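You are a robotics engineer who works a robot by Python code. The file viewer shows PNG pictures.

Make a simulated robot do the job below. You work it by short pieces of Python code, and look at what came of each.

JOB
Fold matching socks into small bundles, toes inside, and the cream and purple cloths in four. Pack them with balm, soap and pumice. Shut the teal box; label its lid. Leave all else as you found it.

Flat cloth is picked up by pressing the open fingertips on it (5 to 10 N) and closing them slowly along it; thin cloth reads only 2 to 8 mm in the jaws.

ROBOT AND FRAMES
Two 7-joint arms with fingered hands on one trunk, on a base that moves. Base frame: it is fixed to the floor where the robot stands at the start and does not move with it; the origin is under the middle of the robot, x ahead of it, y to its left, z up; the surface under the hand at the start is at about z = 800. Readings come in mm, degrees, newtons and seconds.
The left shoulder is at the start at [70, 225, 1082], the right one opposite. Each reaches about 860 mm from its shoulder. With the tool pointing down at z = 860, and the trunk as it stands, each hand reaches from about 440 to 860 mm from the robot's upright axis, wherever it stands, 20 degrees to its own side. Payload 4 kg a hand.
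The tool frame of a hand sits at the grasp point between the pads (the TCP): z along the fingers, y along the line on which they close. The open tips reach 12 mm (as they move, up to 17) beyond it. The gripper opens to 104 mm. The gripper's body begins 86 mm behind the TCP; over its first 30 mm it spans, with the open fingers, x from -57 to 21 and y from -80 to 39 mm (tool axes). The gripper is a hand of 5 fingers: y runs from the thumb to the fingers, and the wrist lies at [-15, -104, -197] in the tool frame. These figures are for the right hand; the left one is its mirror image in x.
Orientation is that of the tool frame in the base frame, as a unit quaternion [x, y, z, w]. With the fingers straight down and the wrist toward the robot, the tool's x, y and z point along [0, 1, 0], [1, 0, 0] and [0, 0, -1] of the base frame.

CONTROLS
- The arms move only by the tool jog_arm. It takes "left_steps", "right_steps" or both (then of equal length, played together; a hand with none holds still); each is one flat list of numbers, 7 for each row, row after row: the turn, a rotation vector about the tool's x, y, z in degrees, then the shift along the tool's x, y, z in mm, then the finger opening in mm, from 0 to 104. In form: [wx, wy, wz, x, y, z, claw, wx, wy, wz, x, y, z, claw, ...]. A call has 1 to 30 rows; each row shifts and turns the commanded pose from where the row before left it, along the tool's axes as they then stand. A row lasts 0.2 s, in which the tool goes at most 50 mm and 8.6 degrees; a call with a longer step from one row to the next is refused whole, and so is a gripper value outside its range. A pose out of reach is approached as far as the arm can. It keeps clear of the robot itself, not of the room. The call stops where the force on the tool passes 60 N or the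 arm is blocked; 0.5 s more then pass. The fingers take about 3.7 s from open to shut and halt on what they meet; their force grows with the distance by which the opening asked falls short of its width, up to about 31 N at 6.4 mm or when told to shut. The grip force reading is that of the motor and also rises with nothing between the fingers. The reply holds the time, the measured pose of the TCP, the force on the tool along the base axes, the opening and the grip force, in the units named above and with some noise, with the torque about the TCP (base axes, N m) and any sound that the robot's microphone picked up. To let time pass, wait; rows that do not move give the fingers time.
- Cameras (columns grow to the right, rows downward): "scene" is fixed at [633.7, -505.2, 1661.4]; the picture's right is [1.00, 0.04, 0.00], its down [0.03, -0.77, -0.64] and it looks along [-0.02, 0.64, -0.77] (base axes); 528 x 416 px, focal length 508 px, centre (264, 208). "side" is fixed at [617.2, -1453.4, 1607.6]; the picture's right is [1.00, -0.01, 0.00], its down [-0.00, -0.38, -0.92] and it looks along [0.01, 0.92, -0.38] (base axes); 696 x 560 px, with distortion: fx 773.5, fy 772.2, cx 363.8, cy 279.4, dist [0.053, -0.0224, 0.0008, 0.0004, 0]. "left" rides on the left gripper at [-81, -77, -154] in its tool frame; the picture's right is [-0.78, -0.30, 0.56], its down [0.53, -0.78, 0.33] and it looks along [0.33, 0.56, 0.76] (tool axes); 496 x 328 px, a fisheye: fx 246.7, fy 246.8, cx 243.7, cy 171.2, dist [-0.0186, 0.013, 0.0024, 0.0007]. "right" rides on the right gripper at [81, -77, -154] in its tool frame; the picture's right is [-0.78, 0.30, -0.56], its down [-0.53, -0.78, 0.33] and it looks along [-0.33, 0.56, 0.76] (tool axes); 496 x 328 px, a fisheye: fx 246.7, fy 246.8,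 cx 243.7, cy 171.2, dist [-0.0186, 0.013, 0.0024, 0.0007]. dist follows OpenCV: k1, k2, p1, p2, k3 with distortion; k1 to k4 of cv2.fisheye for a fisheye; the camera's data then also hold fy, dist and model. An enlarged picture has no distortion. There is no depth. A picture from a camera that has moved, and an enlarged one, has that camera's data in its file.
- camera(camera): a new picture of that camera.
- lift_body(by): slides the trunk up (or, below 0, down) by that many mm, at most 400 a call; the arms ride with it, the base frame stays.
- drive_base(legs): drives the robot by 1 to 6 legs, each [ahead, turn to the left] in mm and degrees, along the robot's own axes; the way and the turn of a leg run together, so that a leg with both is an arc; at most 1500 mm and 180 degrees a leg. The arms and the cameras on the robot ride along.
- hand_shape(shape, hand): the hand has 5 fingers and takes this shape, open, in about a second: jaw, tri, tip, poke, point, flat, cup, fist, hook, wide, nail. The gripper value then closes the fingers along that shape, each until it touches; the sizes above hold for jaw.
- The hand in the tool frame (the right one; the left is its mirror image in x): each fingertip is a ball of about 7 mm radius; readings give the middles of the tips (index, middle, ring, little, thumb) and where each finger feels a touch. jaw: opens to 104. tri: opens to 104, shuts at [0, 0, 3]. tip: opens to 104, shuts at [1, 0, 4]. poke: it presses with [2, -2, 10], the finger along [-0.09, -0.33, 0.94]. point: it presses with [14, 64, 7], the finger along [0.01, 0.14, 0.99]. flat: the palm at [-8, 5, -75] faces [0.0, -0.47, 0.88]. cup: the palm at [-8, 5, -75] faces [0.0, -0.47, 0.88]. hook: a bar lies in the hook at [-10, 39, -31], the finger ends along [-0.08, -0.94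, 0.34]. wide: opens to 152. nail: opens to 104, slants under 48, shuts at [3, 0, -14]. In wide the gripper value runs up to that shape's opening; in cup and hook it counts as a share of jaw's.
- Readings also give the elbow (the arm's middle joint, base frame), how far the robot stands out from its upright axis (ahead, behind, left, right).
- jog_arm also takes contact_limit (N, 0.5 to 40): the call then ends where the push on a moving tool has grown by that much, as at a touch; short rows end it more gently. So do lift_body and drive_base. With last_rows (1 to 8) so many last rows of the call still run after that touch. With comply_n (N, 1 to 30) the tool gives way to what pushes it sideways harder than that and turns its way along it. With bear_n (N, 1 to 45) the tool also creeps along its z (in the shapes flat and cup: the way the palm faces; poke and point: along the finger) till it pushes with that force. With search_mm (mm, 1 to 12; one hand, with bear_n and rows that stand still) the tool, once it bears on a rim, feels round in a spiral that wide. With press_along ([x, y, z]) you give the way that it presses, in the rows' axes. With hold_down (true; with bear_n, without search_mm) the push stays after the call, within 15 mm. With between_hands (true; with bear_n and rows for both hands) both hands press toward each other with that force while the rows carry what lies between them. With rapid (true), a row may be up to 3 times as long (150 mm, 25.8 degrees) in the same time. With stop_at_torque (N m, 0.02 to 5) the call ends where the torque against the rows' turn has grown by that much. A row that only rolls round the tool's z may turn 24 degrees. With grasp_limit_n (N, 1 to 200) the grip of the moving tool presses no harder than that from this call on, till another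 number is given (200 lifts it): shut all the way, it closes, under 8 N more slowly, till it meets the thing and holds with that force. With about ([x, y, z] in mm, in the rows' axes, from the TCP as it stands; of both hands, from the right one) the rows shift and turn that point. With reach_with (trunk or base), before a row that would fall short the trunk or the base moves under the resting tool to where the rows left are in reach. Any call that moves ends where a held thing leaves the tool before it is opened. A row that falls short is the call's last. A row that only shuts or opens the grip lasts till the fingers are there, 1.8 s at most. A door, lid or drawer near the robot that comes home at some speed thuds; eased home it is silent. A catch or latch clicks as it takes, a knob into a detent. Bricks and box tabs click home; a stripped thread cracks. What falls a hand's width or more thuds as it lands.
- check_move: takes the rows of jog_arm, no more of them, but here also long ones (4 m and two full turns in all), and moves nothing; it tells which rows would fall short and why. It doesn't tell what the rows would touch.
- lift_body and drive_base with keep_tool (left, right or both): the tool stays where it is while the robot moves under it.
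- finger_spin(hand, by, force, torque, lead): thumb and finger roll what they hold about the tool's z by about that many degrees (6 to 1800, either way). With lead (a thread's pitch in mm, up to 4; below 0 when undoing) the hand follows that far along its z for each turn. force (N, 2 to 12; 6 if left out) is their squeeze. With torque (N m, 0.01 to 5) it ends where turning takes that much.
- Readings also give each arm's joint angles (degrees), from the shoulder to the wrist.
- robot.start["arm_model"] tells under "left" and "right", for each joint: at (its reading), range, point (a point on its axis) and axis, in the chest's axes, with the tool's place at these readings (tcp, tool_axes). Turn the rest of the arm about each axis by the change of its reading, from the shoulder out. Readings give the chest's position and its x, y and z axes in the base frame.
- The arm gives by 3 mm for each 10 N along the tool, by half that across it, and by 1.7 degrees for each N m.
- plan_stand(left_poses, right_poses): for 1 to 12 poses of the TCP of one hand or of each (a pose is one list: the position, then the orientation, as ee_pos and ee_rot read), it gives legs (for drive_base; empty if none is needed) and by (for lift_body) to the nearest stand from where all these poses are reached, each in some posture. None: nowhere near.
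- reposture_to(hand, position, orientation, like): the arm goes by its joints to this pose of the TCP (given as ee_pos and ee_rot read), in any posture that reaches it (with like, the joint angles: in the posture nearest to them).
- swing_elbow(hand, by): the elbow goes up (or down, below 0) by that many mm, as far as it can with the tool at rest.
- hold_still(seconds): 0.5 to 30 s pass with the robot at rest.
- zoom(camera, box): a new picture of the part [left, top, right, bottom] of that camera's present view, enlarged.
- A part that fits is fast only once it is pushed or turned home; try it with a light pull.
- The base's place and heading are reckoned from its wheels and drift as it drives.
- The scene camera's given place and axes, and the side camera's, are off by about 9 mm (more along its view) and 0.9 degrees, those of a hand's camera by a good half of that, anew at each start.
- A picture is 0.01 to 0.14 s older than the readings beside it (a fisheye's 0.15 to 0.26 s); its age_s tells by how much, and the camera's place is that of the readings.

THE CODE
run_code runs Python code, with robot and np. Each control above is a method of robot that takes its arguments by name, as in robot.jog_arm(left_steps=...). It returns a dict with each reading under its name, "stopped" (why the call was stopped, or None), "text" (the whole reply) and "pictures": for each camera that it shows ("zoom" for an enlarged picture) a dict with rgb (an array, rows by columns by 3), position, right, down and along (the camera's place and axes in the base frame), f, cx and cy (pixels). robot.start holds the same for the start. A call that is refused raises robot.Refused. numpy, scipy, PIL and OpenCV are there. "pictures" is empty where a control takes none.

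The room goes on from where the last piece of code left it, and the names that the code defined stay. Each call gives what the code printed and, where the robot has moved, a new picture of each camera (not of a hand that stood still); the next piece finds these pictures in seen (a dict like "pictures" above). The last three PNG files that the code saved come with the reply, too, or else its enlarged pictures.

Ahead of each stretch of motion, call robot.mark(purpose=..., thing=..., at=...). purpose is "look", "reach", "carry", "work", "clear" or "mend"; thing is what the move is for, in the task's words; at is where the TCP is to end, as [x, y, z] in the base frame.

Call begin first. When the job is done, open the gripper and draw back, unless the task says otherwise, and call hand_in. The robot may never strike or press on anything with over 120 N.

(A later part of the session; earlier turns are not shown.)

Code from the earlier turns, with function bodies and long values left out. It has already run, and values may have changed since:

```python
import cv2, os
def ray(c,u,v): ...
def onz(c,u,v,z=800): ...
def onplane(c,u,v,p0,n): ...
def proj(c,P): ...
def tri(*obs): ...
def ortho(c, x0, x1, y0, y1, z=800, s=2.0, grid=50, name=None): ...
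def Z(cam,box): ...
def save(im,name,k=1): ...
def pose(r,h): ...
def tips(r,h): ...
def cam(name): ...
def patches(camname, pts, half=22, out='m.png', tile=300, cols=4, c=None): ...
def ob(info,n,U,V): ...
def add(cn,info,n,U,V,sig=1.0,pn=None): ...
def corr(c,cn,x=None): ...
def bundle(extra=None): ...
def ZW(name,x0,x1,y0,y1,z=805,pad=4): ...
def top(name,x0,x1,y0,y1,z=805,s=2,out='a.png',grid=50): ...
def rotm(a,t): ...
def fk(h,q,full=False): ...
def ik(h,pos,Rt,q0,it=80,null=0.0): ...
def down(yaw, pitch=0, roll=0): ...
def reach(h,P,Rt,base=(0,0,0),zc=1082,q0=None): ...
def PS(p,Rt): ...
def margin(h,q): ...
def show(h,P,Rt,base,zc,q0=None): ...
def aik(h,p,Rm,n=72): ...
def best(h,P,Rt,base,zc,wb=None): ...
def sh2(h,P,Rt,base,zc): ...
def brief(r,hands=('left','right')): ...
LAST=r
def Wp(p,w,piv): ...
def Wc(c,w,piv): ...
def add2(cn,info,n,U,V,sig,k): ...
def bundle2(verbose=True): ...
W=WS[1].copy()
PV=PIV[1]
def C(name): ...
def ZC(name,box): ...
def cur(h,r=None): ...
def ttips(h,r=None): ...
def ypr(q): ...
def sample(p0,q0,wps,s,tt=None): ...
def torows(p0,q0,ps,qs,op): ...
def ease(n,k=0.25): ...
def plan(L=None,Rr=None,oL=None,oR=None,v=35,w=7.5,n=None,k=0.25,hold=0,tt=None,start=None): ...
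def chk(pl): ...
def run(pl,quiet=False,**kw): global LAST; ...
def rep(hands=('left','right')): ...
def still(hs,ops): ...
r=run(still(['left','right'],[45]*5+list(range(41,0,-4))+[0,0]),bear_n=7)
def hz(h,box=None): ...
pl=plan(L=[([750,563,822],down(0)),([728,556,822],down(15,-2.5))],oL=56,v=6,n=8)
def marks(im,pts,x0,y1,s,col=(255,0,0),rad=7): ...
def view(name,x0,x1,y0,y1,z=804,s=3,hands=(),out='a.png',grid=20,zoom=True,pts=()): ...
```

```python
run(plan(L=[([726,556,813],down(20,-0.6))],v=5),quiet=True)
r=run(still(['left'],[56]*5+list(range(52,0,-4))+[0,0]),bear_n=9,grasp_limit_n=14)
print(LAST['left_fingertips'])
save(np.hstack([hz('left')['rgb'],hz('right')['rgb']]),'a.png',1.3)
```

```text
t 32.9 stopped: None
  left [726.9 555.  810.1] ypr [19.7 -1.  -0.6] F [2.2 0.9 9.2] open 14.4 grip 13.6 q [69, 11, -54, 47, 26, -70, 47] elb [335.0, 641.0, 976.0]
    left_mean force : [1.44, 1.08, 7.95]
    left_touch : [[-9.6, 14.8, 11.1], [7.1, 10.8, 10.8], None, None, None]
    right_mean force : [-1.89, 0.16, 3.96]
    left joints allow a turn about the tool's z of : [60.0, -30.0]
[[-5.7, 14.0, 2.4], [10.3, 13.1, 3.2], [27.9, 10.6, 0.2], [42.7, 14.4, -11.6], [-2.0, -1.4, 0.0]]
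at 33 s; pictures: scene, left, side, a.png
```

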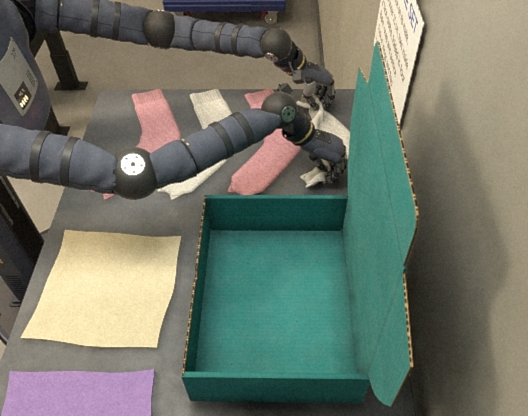

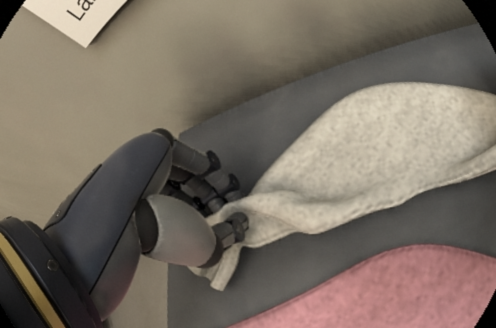

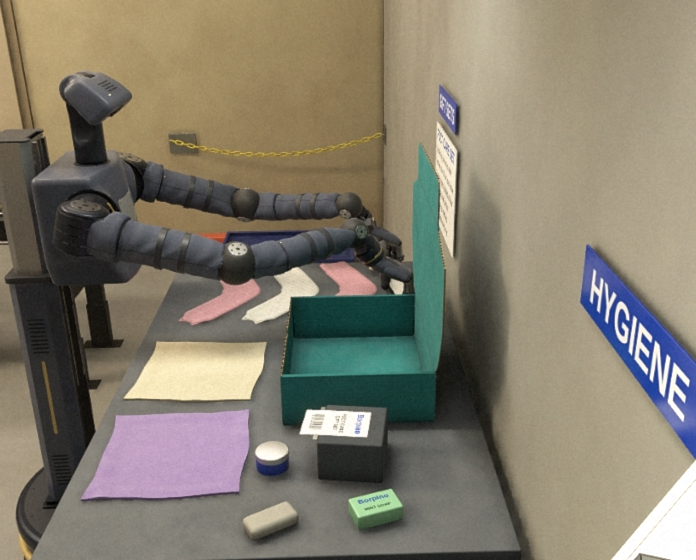

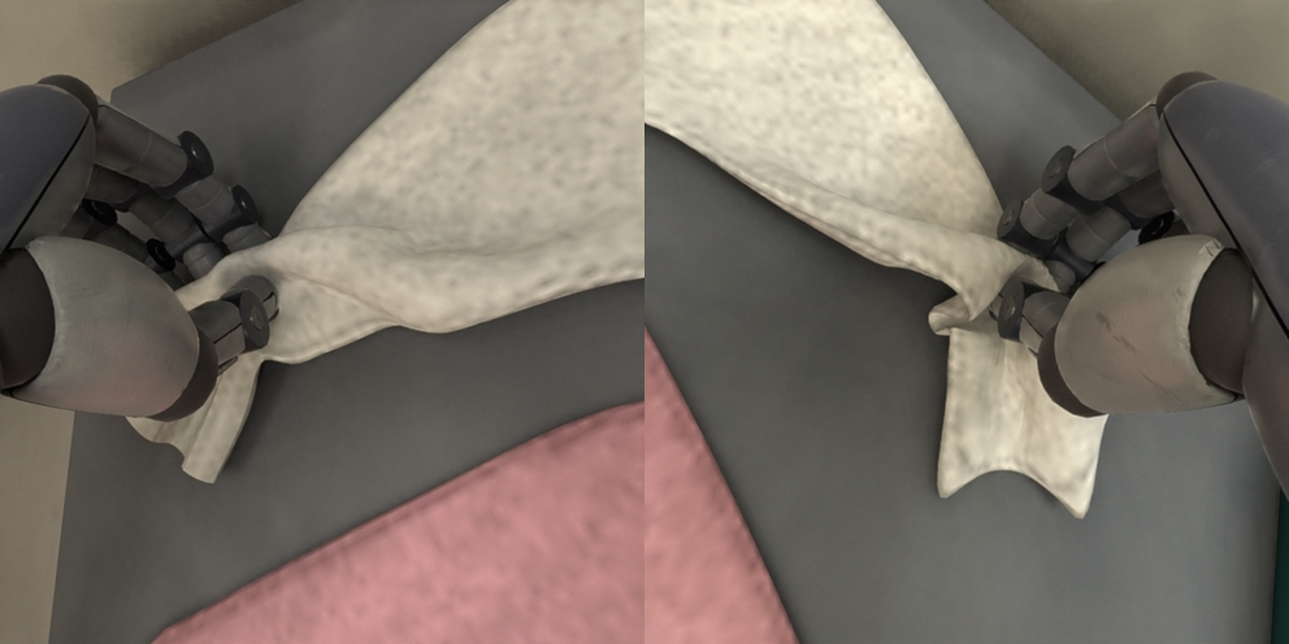

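```python
robot.mark(purpose='carry',thing='white sock onto its mate',at=[446,566,820])
pl=plan(L=[([728,565,880],down(12)),([640,567,925],down(8)),([520,566,920],down(8)),([475,566,895],down(8))],
        Rr=[([722,318,880],down(5)),([622,316,925],down(5)),([502,315,920],down(5)),([457,315,895],down(5))],v=24)
chk(pl); run(pl)
save(ZW('scene',330,600,200,660,850),'a.png',2)
save(ZW('side',330,600,200,660,850),'b.png',1.5)
```

```text
22 rows: every row is in reach
left fingertips at the last pose, as now bent (base frame): [[492.0, 556.0, 888.0], [489.0, 572.0, 888.0], [484.0, 589.0, 891.0], [486.0, 604.0, 903.0], [475.0, 558.0, 891.0]]
right fingertips at the last pose, as now bent (base frame): [[469.0, 317.0, 889.0], [467.0, 298.0, 890.0], [464.0, 283.0, 893.0], [467.0, 268.0, 906.0], [459.0, 309.0, 895.0]]
t 37.8 stopped: None
  left [474.6 565.7 891.1] ypr [8.2 0.5 0.3] F [ 1.6  0.  -0.6] open 13.7 grip 13.8 q [54, 41, -45, 122, 40, -104, 58] elb [235.0, 795.0, 941.0]
  right [458.3 315.6 894.3] ypr [ 5.   0.4 -0.2] F [2.4 0.9 1.6] open 1.8 grip 31.2 q [74, 32, -71, 122, -133, 100, -102] elb [342.0, -12.0, 1011.0]
    left joints allow a turn about the tool's z of : [230.0, -110.0]
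    right joints allow a turn about the tool's z of : [300.0, -60.0]
at 38 s; pictures: scene, right, left, side, a.png, b.png
```

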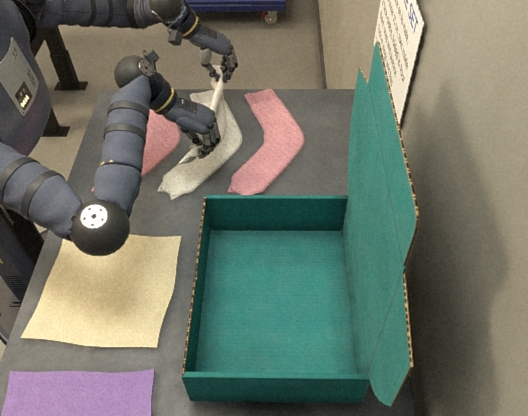

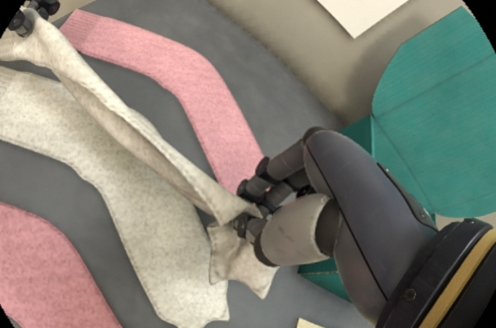

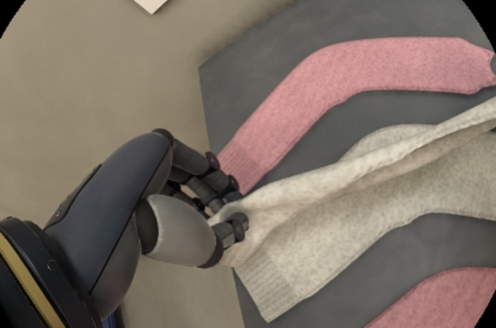

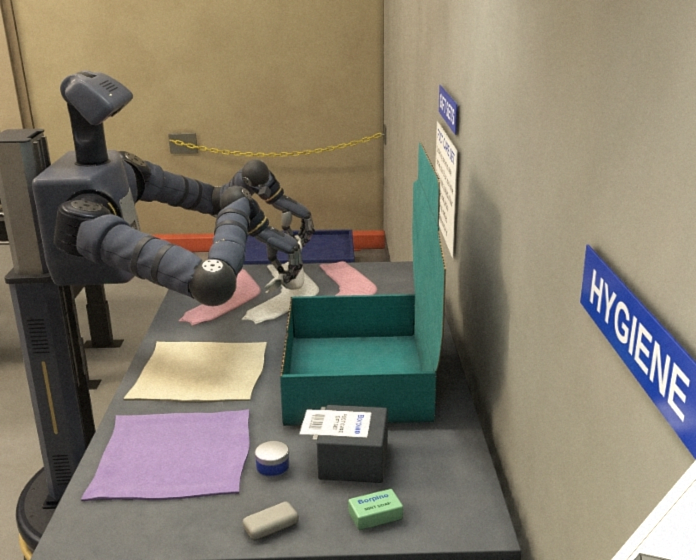

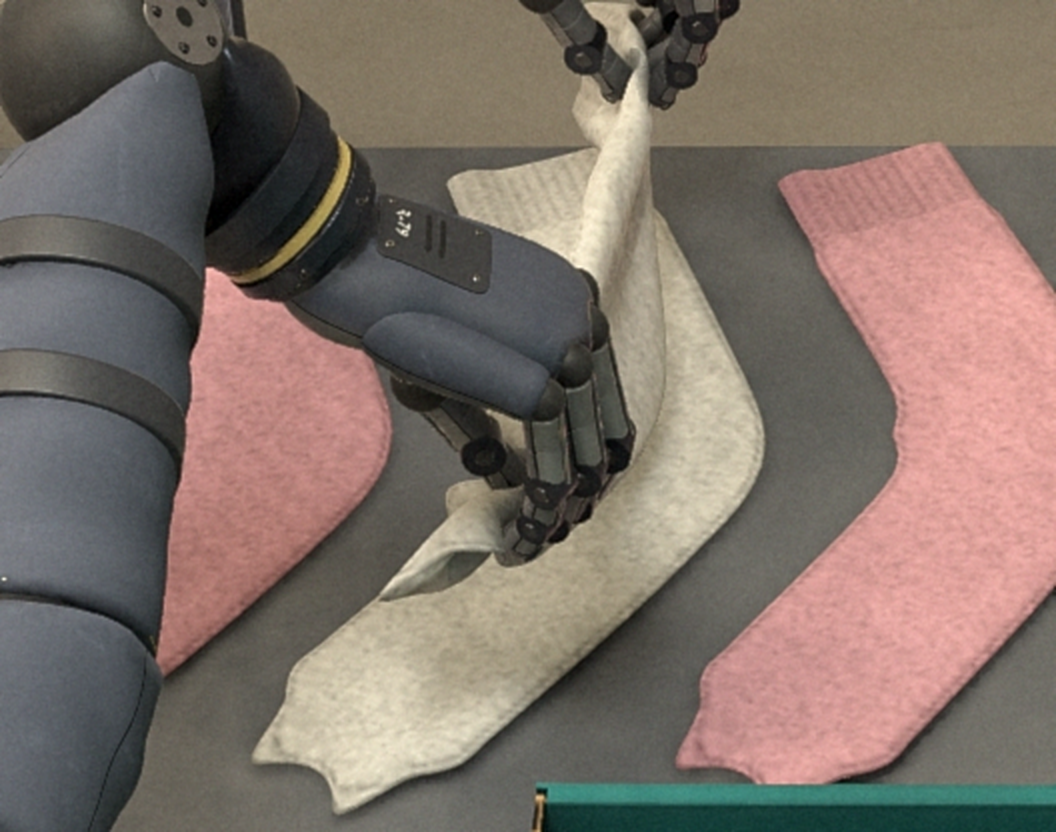

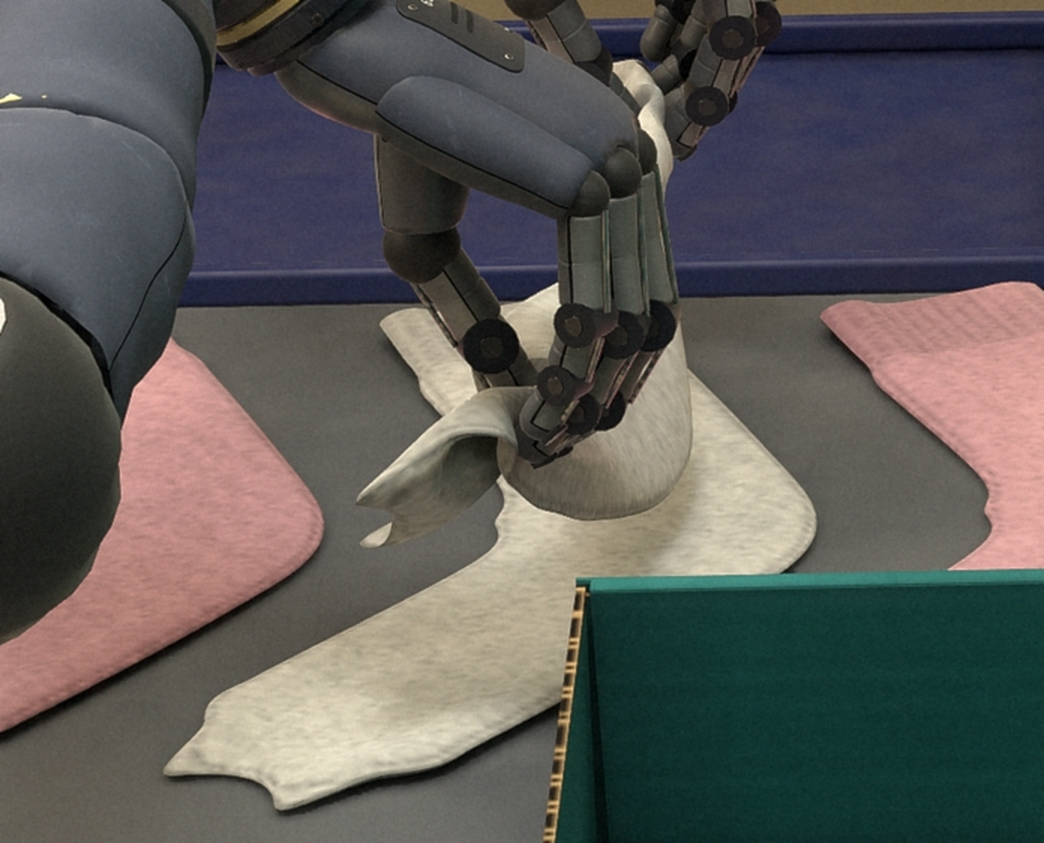

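```python
zb=ZW('side',330,600,200,660,850); za=ZW('scene',330,600,200,660,850)
for u,v in [(590,519),(640,512),(688,460),(510,480)]:
    print(onplane(zb,u/1.5,v/1.5,[0,440,0],[0,1,0]))
print('toe',tri((zb,358/1.5,500/1.5),(za,381/2,598/2)))
cl=C('left'); cr=C('right')
print(tri((cl,385,126),(za,662/2,390/2)))
save(ZC('left',[180,60,496,328]),'a.png',2); save(ZC('right',[0,20,300,328]),'b.png',2)
```

```text
[465.5 440.  804.1]
[481.3 440.  806.2]
[497.  440.  823.7]
[441.1 440.  817.8]
toe (array([413.9, 267.7, 884.1]), [0.1, 0.1])
(array([505.3, 428.4, 848.2]), [7.9, 7.9])
at 38 s; pictures: a.png, b.png
```

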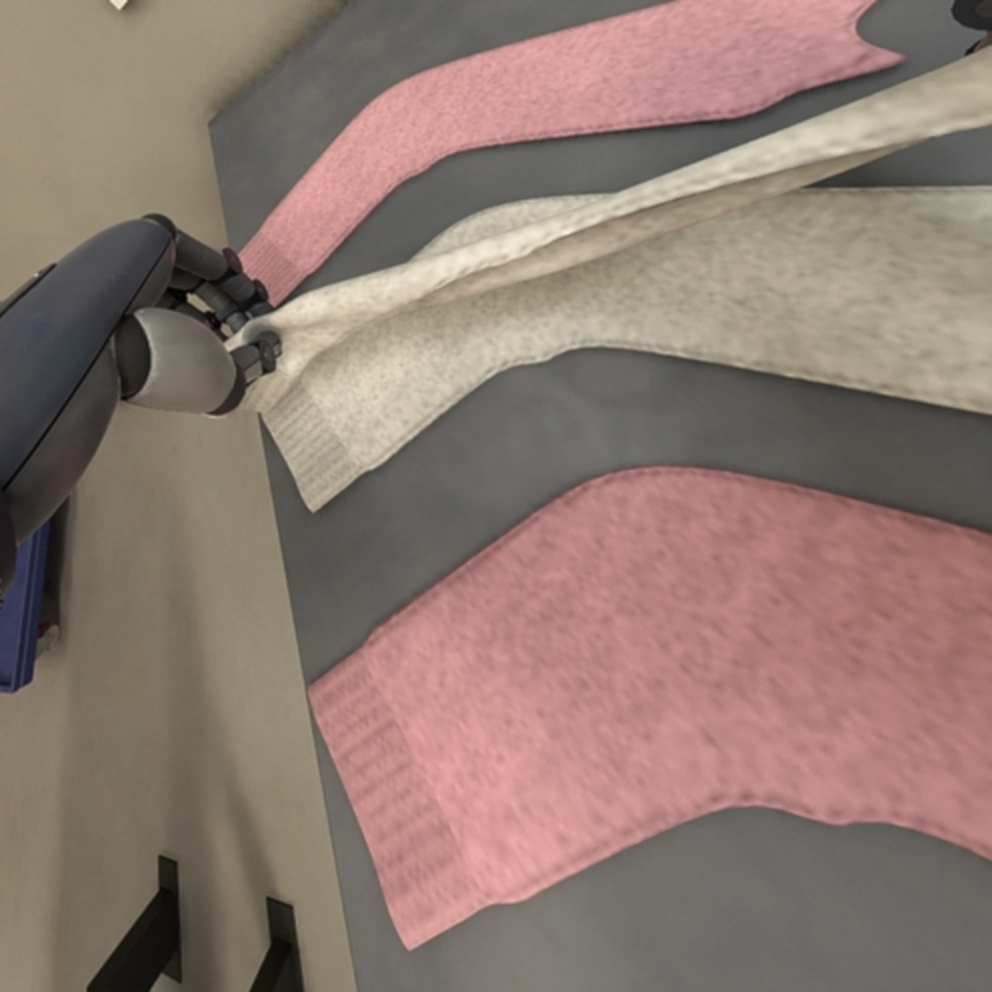

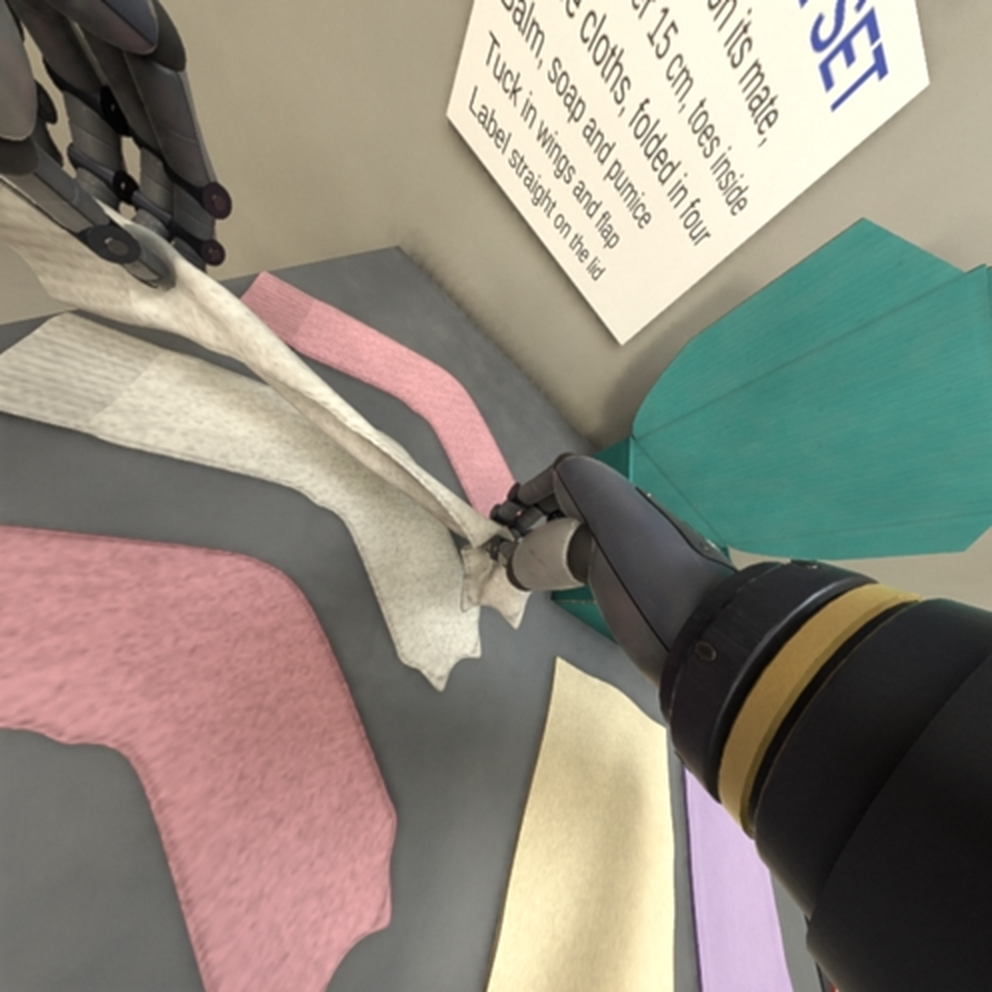

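```python
pl=plan(L=[([497,566,862],down(8)),([478,566,838],down(8)),([447,567,820],down(8))],
        Rr=[([479,315,862],down(5)),([460,314,838],down(5)),([428,313,820],down(5))],v=12)
run(pl)
view('left',340,600,380,660,z=806,hands=['left'],zoom=False,out='a.png'); view('right',320,600,200,500,z=806,hands=['right'],zoom=False,out='b.png')
save(ZW('side',330,600,200,660,830),'c.png',1.5)
```

```text
t 40.9 stopped: None
  left [447.6 566.8 819.5] ypr [ 8.2 -0.1 -0.3] F [1.6 0.5 0.8] open 13.7 grip 14.3 q [42, 45, -48, 127, 31, -95, 61] elb [190.0, 811.0, 911.0]
  right [428.1 313.5 820.1] ypr [ 5.  -0.   0.2] F [1.5 0.4 0.9] open 1.8 grip 30.4 q [66, 34, -79, 127, -145, 97, -97] elb [323.0, -23.0, 972.0]
    left joints allow a turn about the tool's z of : [240.0, -100.0]
    right joints allow a turn about the tool's z of : [280.0, -60.0]
at 41 s; pictures: scene, right, left, side, a.png, b.png, c.png
```

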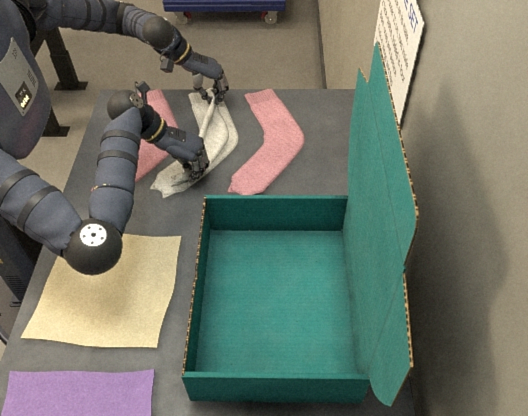

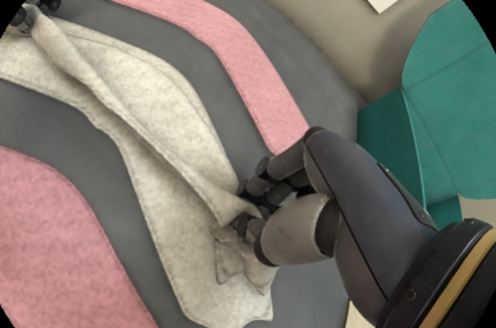

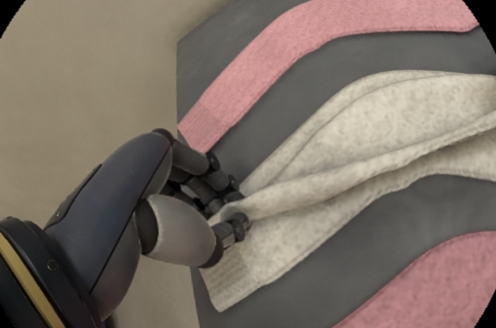

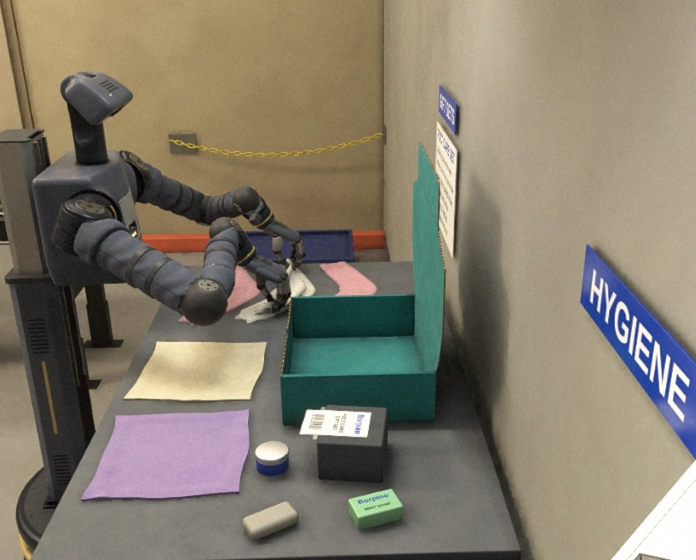

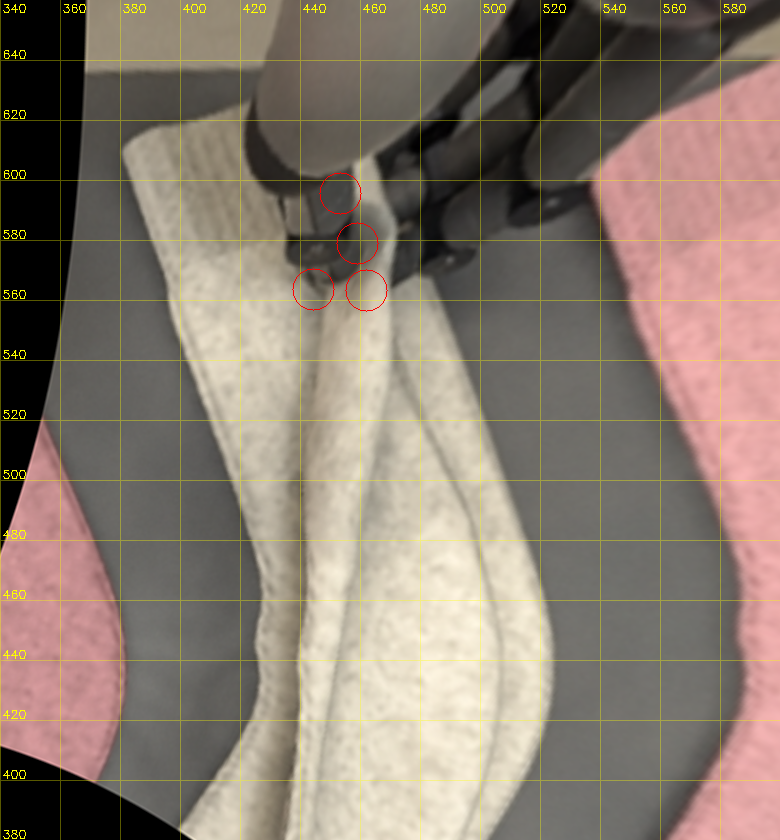

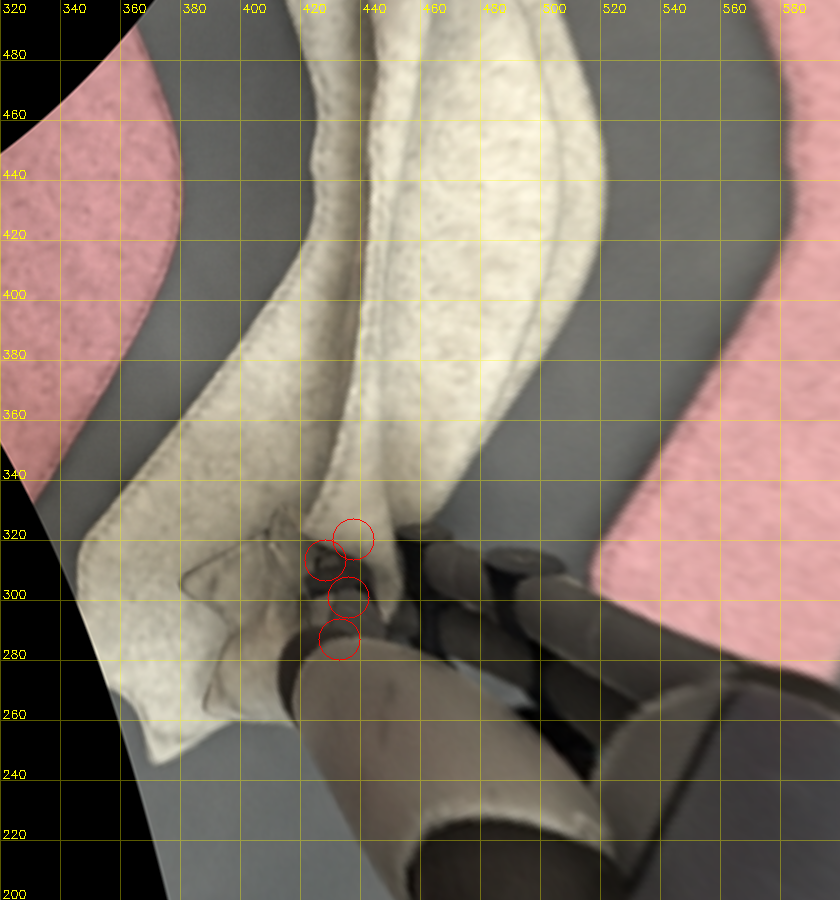

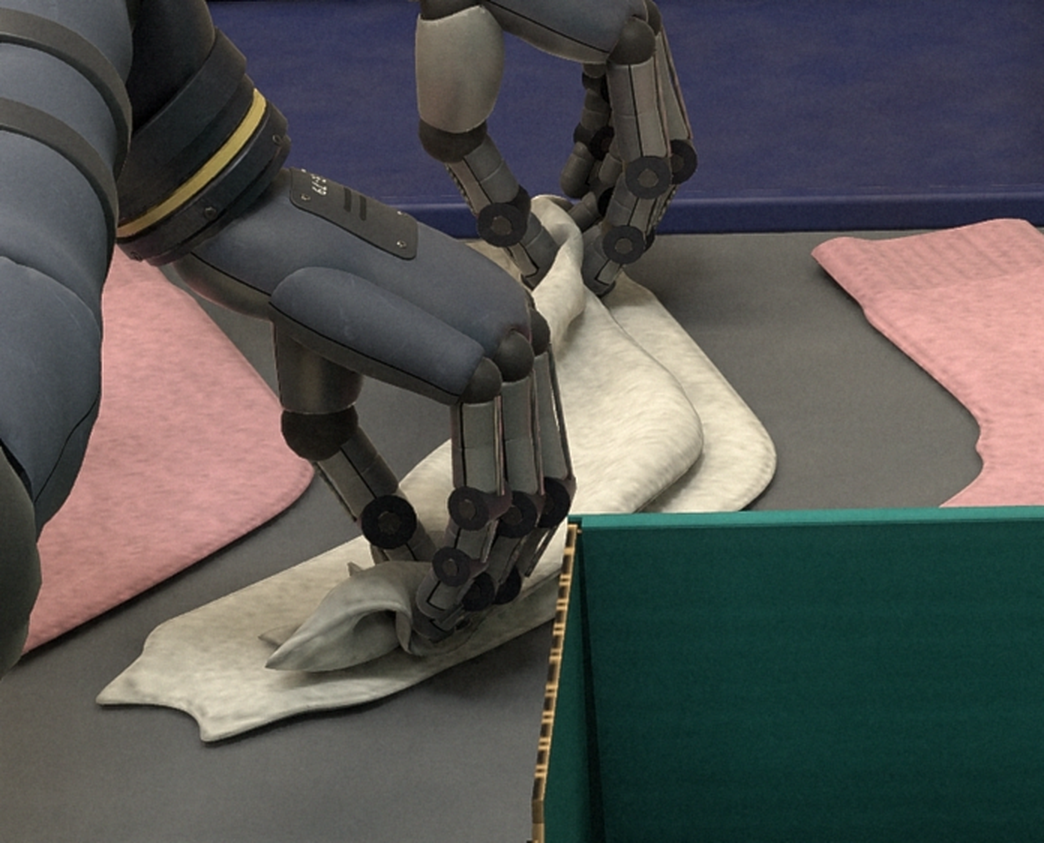

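```python
robot.mark(purpose='clear',thing='white sock',at=[440,567,870])
run(plan(L=[([440,567,818],down(12))],Rr=[([408,314,818],down(0))],oL=[60],oR=[52],n=10,k=0),quiet=True)
run(plan(L=[([470,570,885],down(5))],Rr=[([450,305,890],down(0))],v=20))
view('left',340,600,380,660,z=806,zoom=False,out='a.png'); view('right',320,600,200,500,z=806,zoom=False,out='b.png')
view('scene',320,600,200,660,z=806,out='c.png',s=2);
```

```text
t 45.1 stopped: None
  left [469.4 569.5 884.7] ypr [5.  0.1 0.1] F [-1.3  0.1 -0.6] open 58.3 grip 0.0 q [52, 43, -44, 124, 41, -100, 55] elb [222.0, 805.0, 939.0]
  right [450.2 304.7 889.8] ypr [0.  0.2 0.3] F [-1.6  0.  -2.2] open 52.2 grip 0.1 q [81, 34, -79, 125, -131, 99, -92] elb [342.0, -23.0, 1041.0]
    left joints allow a turn about the tool's z of : [220.0, -110.0]
    right joints allow a turn about the tool's z of : [290.0, -60.0]
at 45 s; pictures: scene, right, left, side, a.png, b.png, c.png
```

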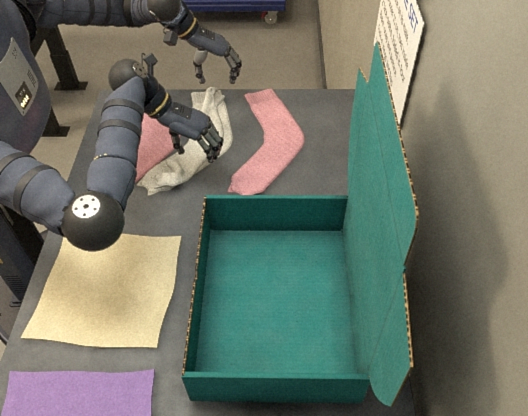

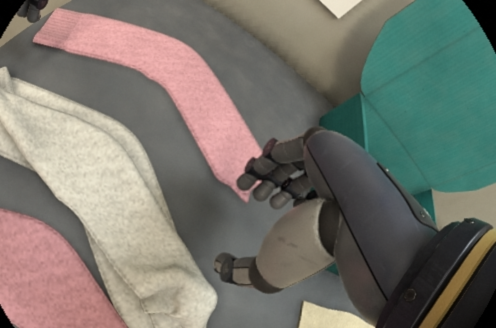

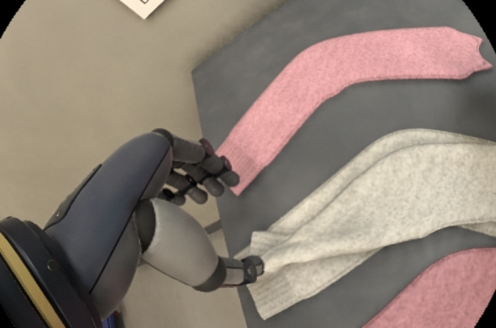

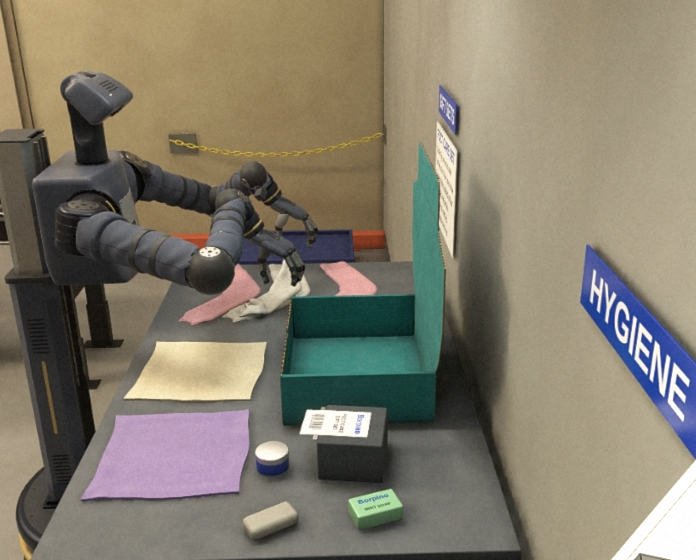

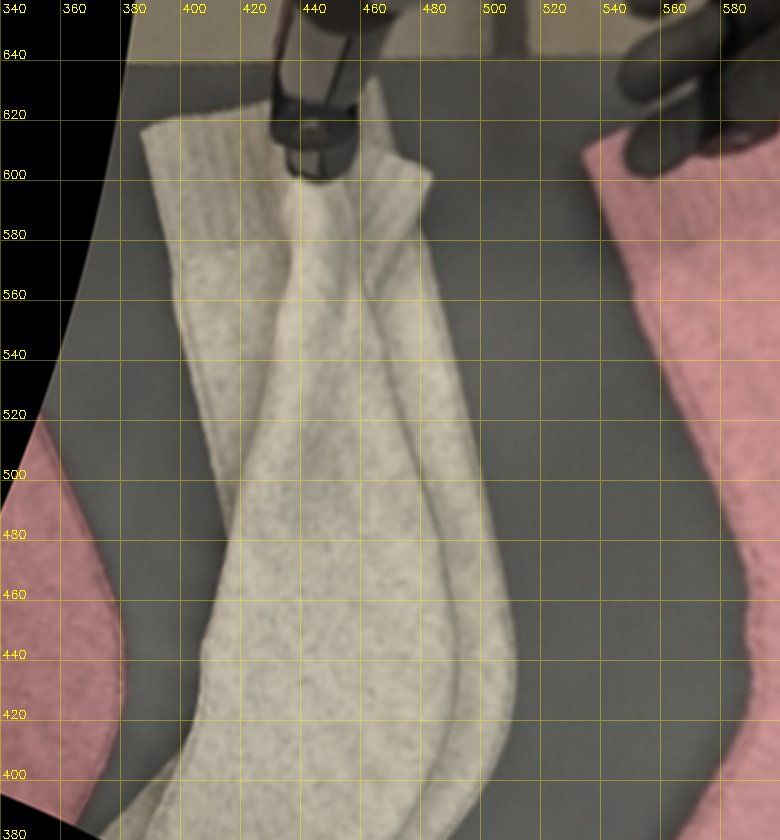

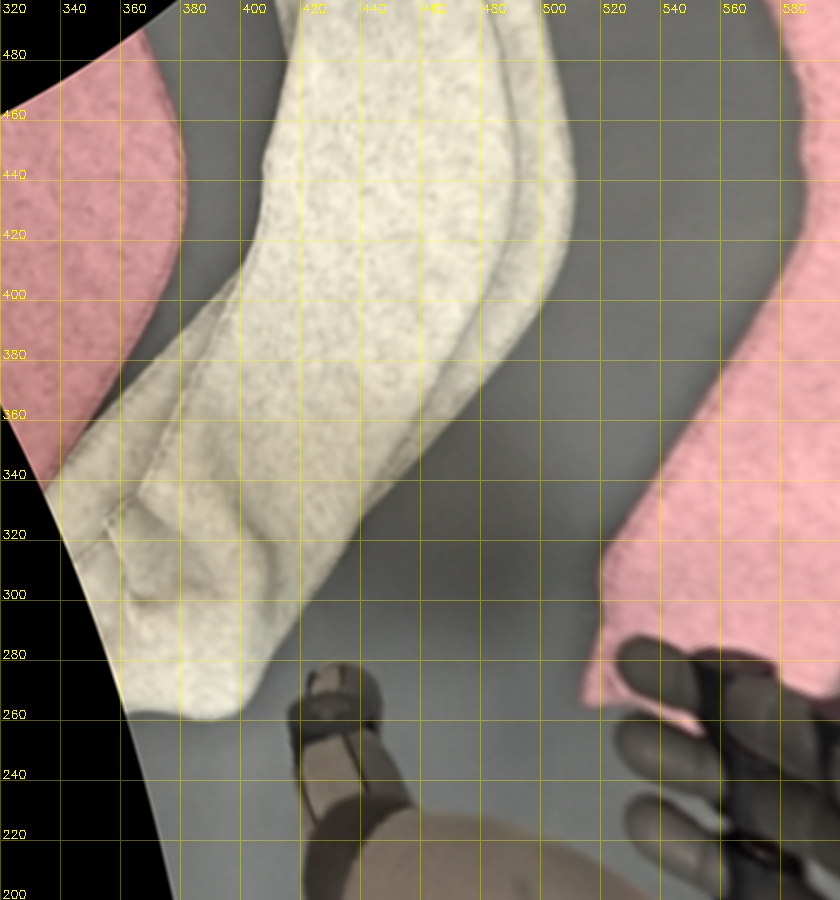

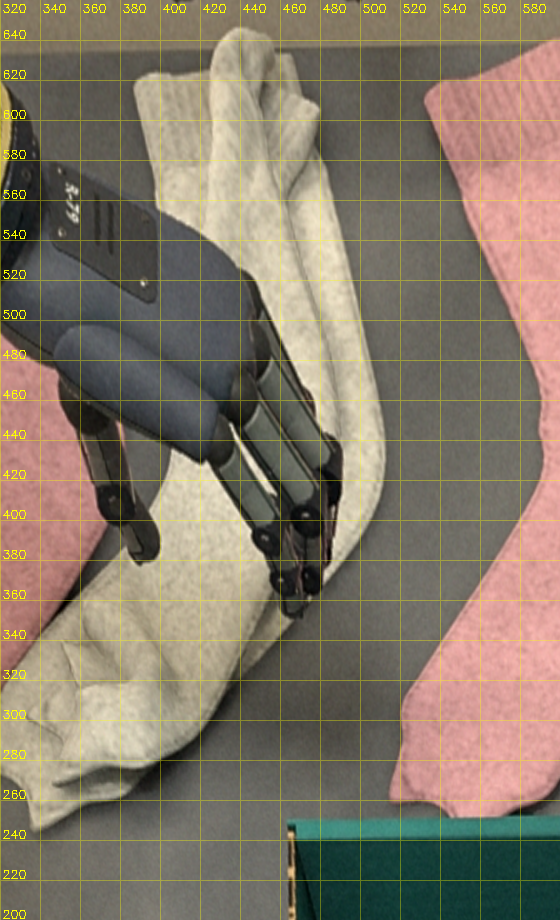

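```python
def prof(h,poses,wb=None):
    b=LAST['robot x, y, heading']; bt=Wp([b[0],b[1],0],W,PV); base=(bt[0],bt[1],b[2]+W[2]); zc=LAST['chest position'][2]
    if wb is None: wb=int(LAST[h+'_joint angles'][5]>0)
    for P,Rt in poses:
        x=best(h,P,Rt,base,zc,wb); print(np.array(P),ypr(Rt),None if x is None else (np.round(x[:7]).astype(int).tolist(),'m',round(x[10])))
prof('right',[([335,275,812],down(52)),([390,350,940],down(65,15)),([440,480,910],down(85,30)),([440,570,838],down(96,35))])
pl=plan(L=[([480,700,930],down(0)),([470,820,930],down(10))],Rr=[([385,275,890],down(30)),([338,272,850],down(52,-2))],oR=60)
chk(pl)
robot.mark(purpose='reach',thing='toes of the white socks',at=[338,272,812])
run(pl)
view('right',260,460,190,400,z=808,zoom=False,hands=['right'],out='a.png',s=4); view('scene',260,560,200,660,z=808,out='b.png',s=2)
save(hz('right',[60,60,340,328]),'c.png',2)
```

```text
[335 275 812] [52.  0.  0.] ([122, 40, -145, 142, -152, 34, -95], 'm', 2)
[390 350 940] [65. 15.  0.] ([97, 32, -84, 116, -89, 76, -156], 'm', 16)
[440 480 910] [85. 30.  0.] ([122, -11, -126, 73, -41, 60, 160], 'm', 12)
[440 570 838] [96. 35. -0.] ([86, -26, -89, 41, -93, 87, 155], 'm', -3)
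10 rows: every row is in reach
left fingertips at the last pose, as now bent (base frame): [[513.0, 815.0, 926.0], [510.0, 831.0, 926.0], [508.0, 848.0, 930.0], [508.0, 863.0, 942.0], [438.0, 808.0, 927.0]]
right fingertips at the last pose, as now bent (base frame): [[353.0, 297.0, 847.0], [366.0, 286.0, 847.0], [380.0, 276.0, 850.0], [392.0, 268.0, 863.0], [316.0, 241.0, 846.0]]
t 47.6 stopped: None
  left [470.2 820.4 930.3] ypr [ 9.9 -0.1  0.1] F [-0.5  0.3  0.2] open 58.3 grip 0.0 q [40, 74, -23, 107, 64, -79, 29] elb [91.0, 898.0, 1019.0]
  right [339.7 272.4 849.1] ypr [52.1 -2.  -0. ] F [-0.4 -1.7  1.5] open 58.3 grip 0.1 q [72, 60, -81, 144, -125, 62, -140] elb [240.0, -136.0, 1029.0]
    left joints allow a turn about the tool's z of : [170.0, -160.0]
    right joints allow a turn about the tool's z of : [0.0, -20.0]
at 48 s; pictures: scene, right, left, side, a.png, b.png, c.png
```

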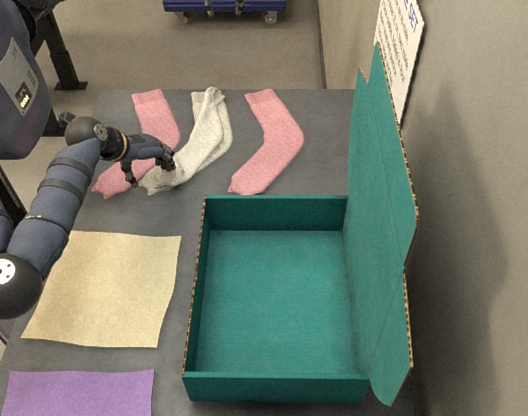

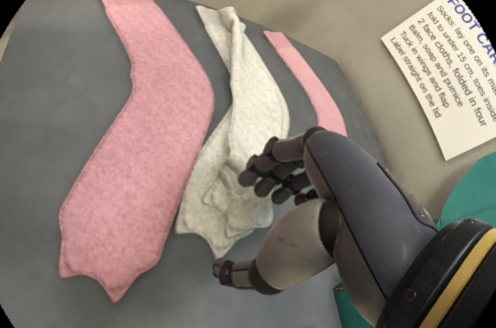

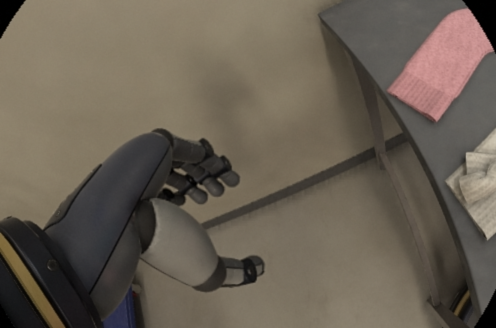

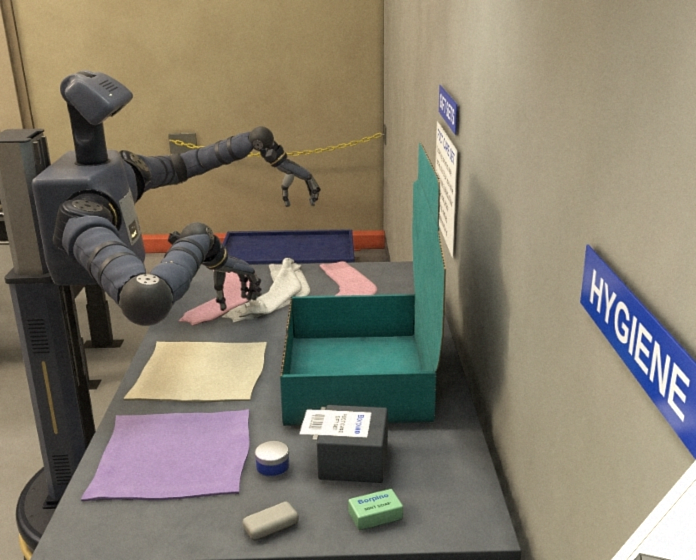

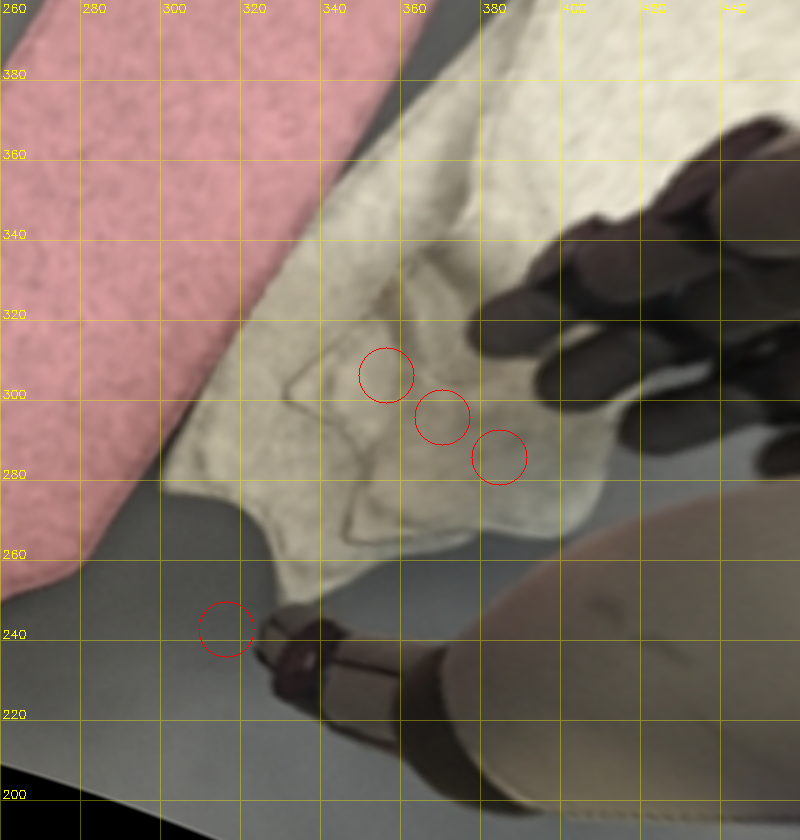

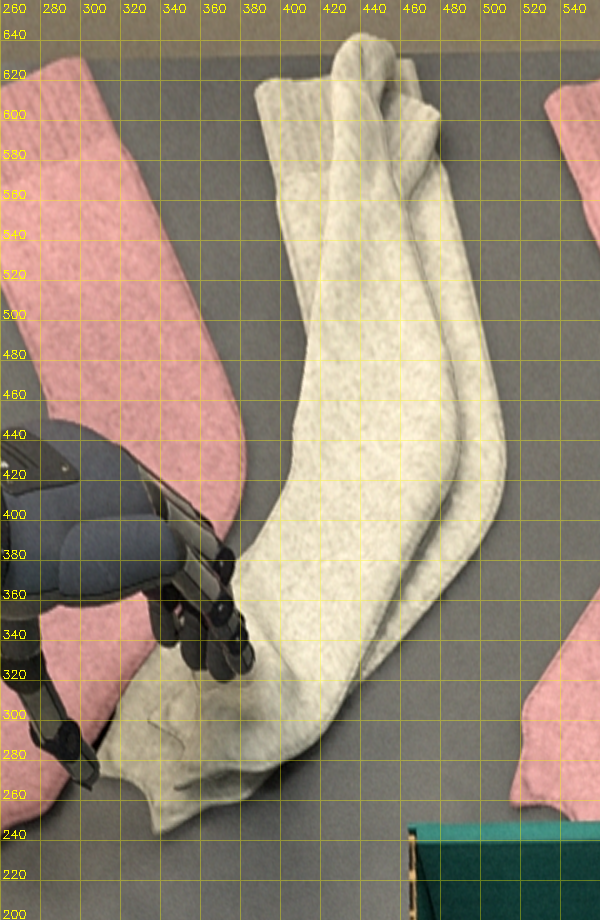

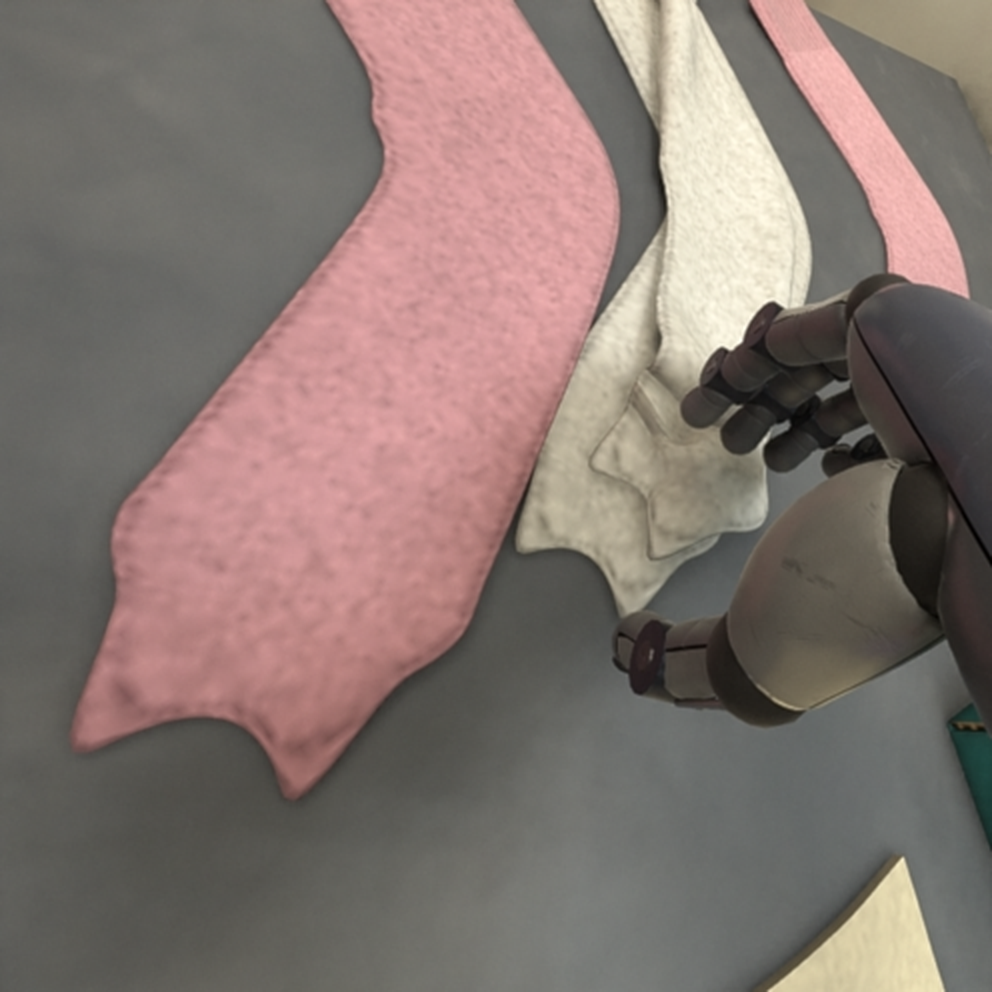

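```python
cases=[('right',[335,272,812],down(50)),('right',[400,400,950],down(70,10)),('right',[440,565,838],down(85,20)),('right',[455,420,812],down(85)),('right',[440,590,860],down(85,20)),
       ('left',[600,570,812],down(10)),('right',[585,320,812],down(-5)),('left',[290,565,815],down(10)),('right',[275,315,815],down(-5)),
       ('right',[235,268,812],down(55)),('right',[290,565,838],down(95,20))]
def m1(h,P,Rt,base,zc,wb=None):
    b=best(h,P,Rt,base,zc,int(h=='right') if wb is None else wb); return -99 if b is None else b[10]
res=[]
for bx in (-28,-80,-130,-180):
    for hd in (3.5,12,20,28):
        for zc in (1082,1150,1220):
            ms=[m1(h,P,Rt,(bx,351+(bx+28)*0.06,hd),zc) for h,P,Rt in cases]; res.append((min(ms),bx,hd,zc,np.round(ms).astype(int).tolist()))
for x in sorted(res,reverse=True)[:10]: print(x)
print([x for x in res if x[1]==-28 and x[2]==3.5])
```

```text
(np.float64(4.9329707546606585), -80, 12, 1220, [16, 14, 15, 35, 12, 36, 28, 17, 12, 5, 13])
(np.float64(3.0621008306627004), -28, 3.5, 1220, [12, 21, 8, 31, 4, 57, 26, 5, 12, 3, 7])
(np.float64(2.3829710845978127), -130, 12, 1150, [18, 4, 14, 33, 7, 28, 37, 18, 10, 2, 11])
(np.float64(1.6877030082477233), -80, 20, 1220, [13, 19, 17, 33, 16, 19, 25, 22, 8, 2, 10])
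(np.float64(-0.2826745048854207), -28, 12, 1220, [10, 25, 12, 30, 10, 44, 24, 9, 8, 0, 13])
(np.float64(-1.3580730244835522), -80, 3.5, 1150, [16, 6, 5, 30, -1, 54, 35, 3, 9, 0, 7])
(np.float64(-2.5718513457723873), -28, 20, 1220, [6, 18, 13, 29, 12, 31, 21, 14, 4, -3, 22])
(np.float64(-3.606283984468803), -130, 12, 1082, [14, 7, 15, 29, 8, 31, 40, 13, 5, -4, 10])
(np.float64(-3.8639897081093295), -28, 28, 1220, [3, 12, 10, 29, 9, 18, 17, 19, 1, -4, 27])
(np.float64(-5.129772768834954), -80, 12, 1150, [9, 9, 14, 26, 11, 39, 32, 9, 4, -5, 9])
[(np.float64(-15.078727539341827), -28, 3.5, 1082, [1, 12, 6, 19, 4, 49, 38, -12, -3, -15, 3]), (np.float64(-7.415176008574349), -28, 3.5, 1150, [6, 14, 7, 23, 5, 52, 32, -5, 3, -7, 4]), (np.float64(3.0621008306627004), -28, 3.5, 1220, [12, 21, 8, 31, 4, 57, 26, 5, 12, 3, 7])]
at 48 s; pictures: none, as the robot has not moved
```

```python
r=robot.lift_body(by=138,keep_tool='right'); LAST=r; rep()
r=robot.drive_base(legs=[[-60,9]],keep_tool='right'); LAST=r; rep(); print(r['robot x, y, heading'],r['chest position'])
view('right',260,460,190,400,z=808,zoom=False,hands=['right'],out='a.png',s=4);
```

```text
t 48.0 stopped: None
  left [470.2 820.1 930.2] ypr [ 9.9 -0.1  0.2] F [-0.5  0.4  0.2] open 58.3 grip 0.1 q [40, 74, -23, 107, 64, -79, 29] elb [91.0, 897.0, 1019.0]
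  right [339.9 272.3 849.3] ypr [52.  -2.1 -0. ] F [-0.4 -1.8  1.4] open 58.3 grip 0.0 q [72, 60, -81, 144, -125, 62, -140] elb [240.0, -136.0, 1030.0]
    right hand out of reach, approached as far as the arm can : row 1
t 50.2 stopped: None
  left [332.5 884.5 930.5] ypr [19.1 -0.2  0.1] F [ 0.2  1.8 -0.1] open 58.3 grip 0.1 q [41, 74, -24, 107, 65, -78, 29] elb [-55.0, 902.0, 1022.0]
  right [339.7 271.9 849.9] ypr [52.3 -1.6 -0.1] F [ 1.3  1.4 -1.5] open 58.3 grip 0.0 q [72, 69, -79, 139, -120, 58, -145] elb [215.0, -131.0, 1045.0]
[-90.5, 340.4, 12.1] [-89.0, 343.1, 1083.6]
at 50 s; pictures: scene, left, side, a.png
```

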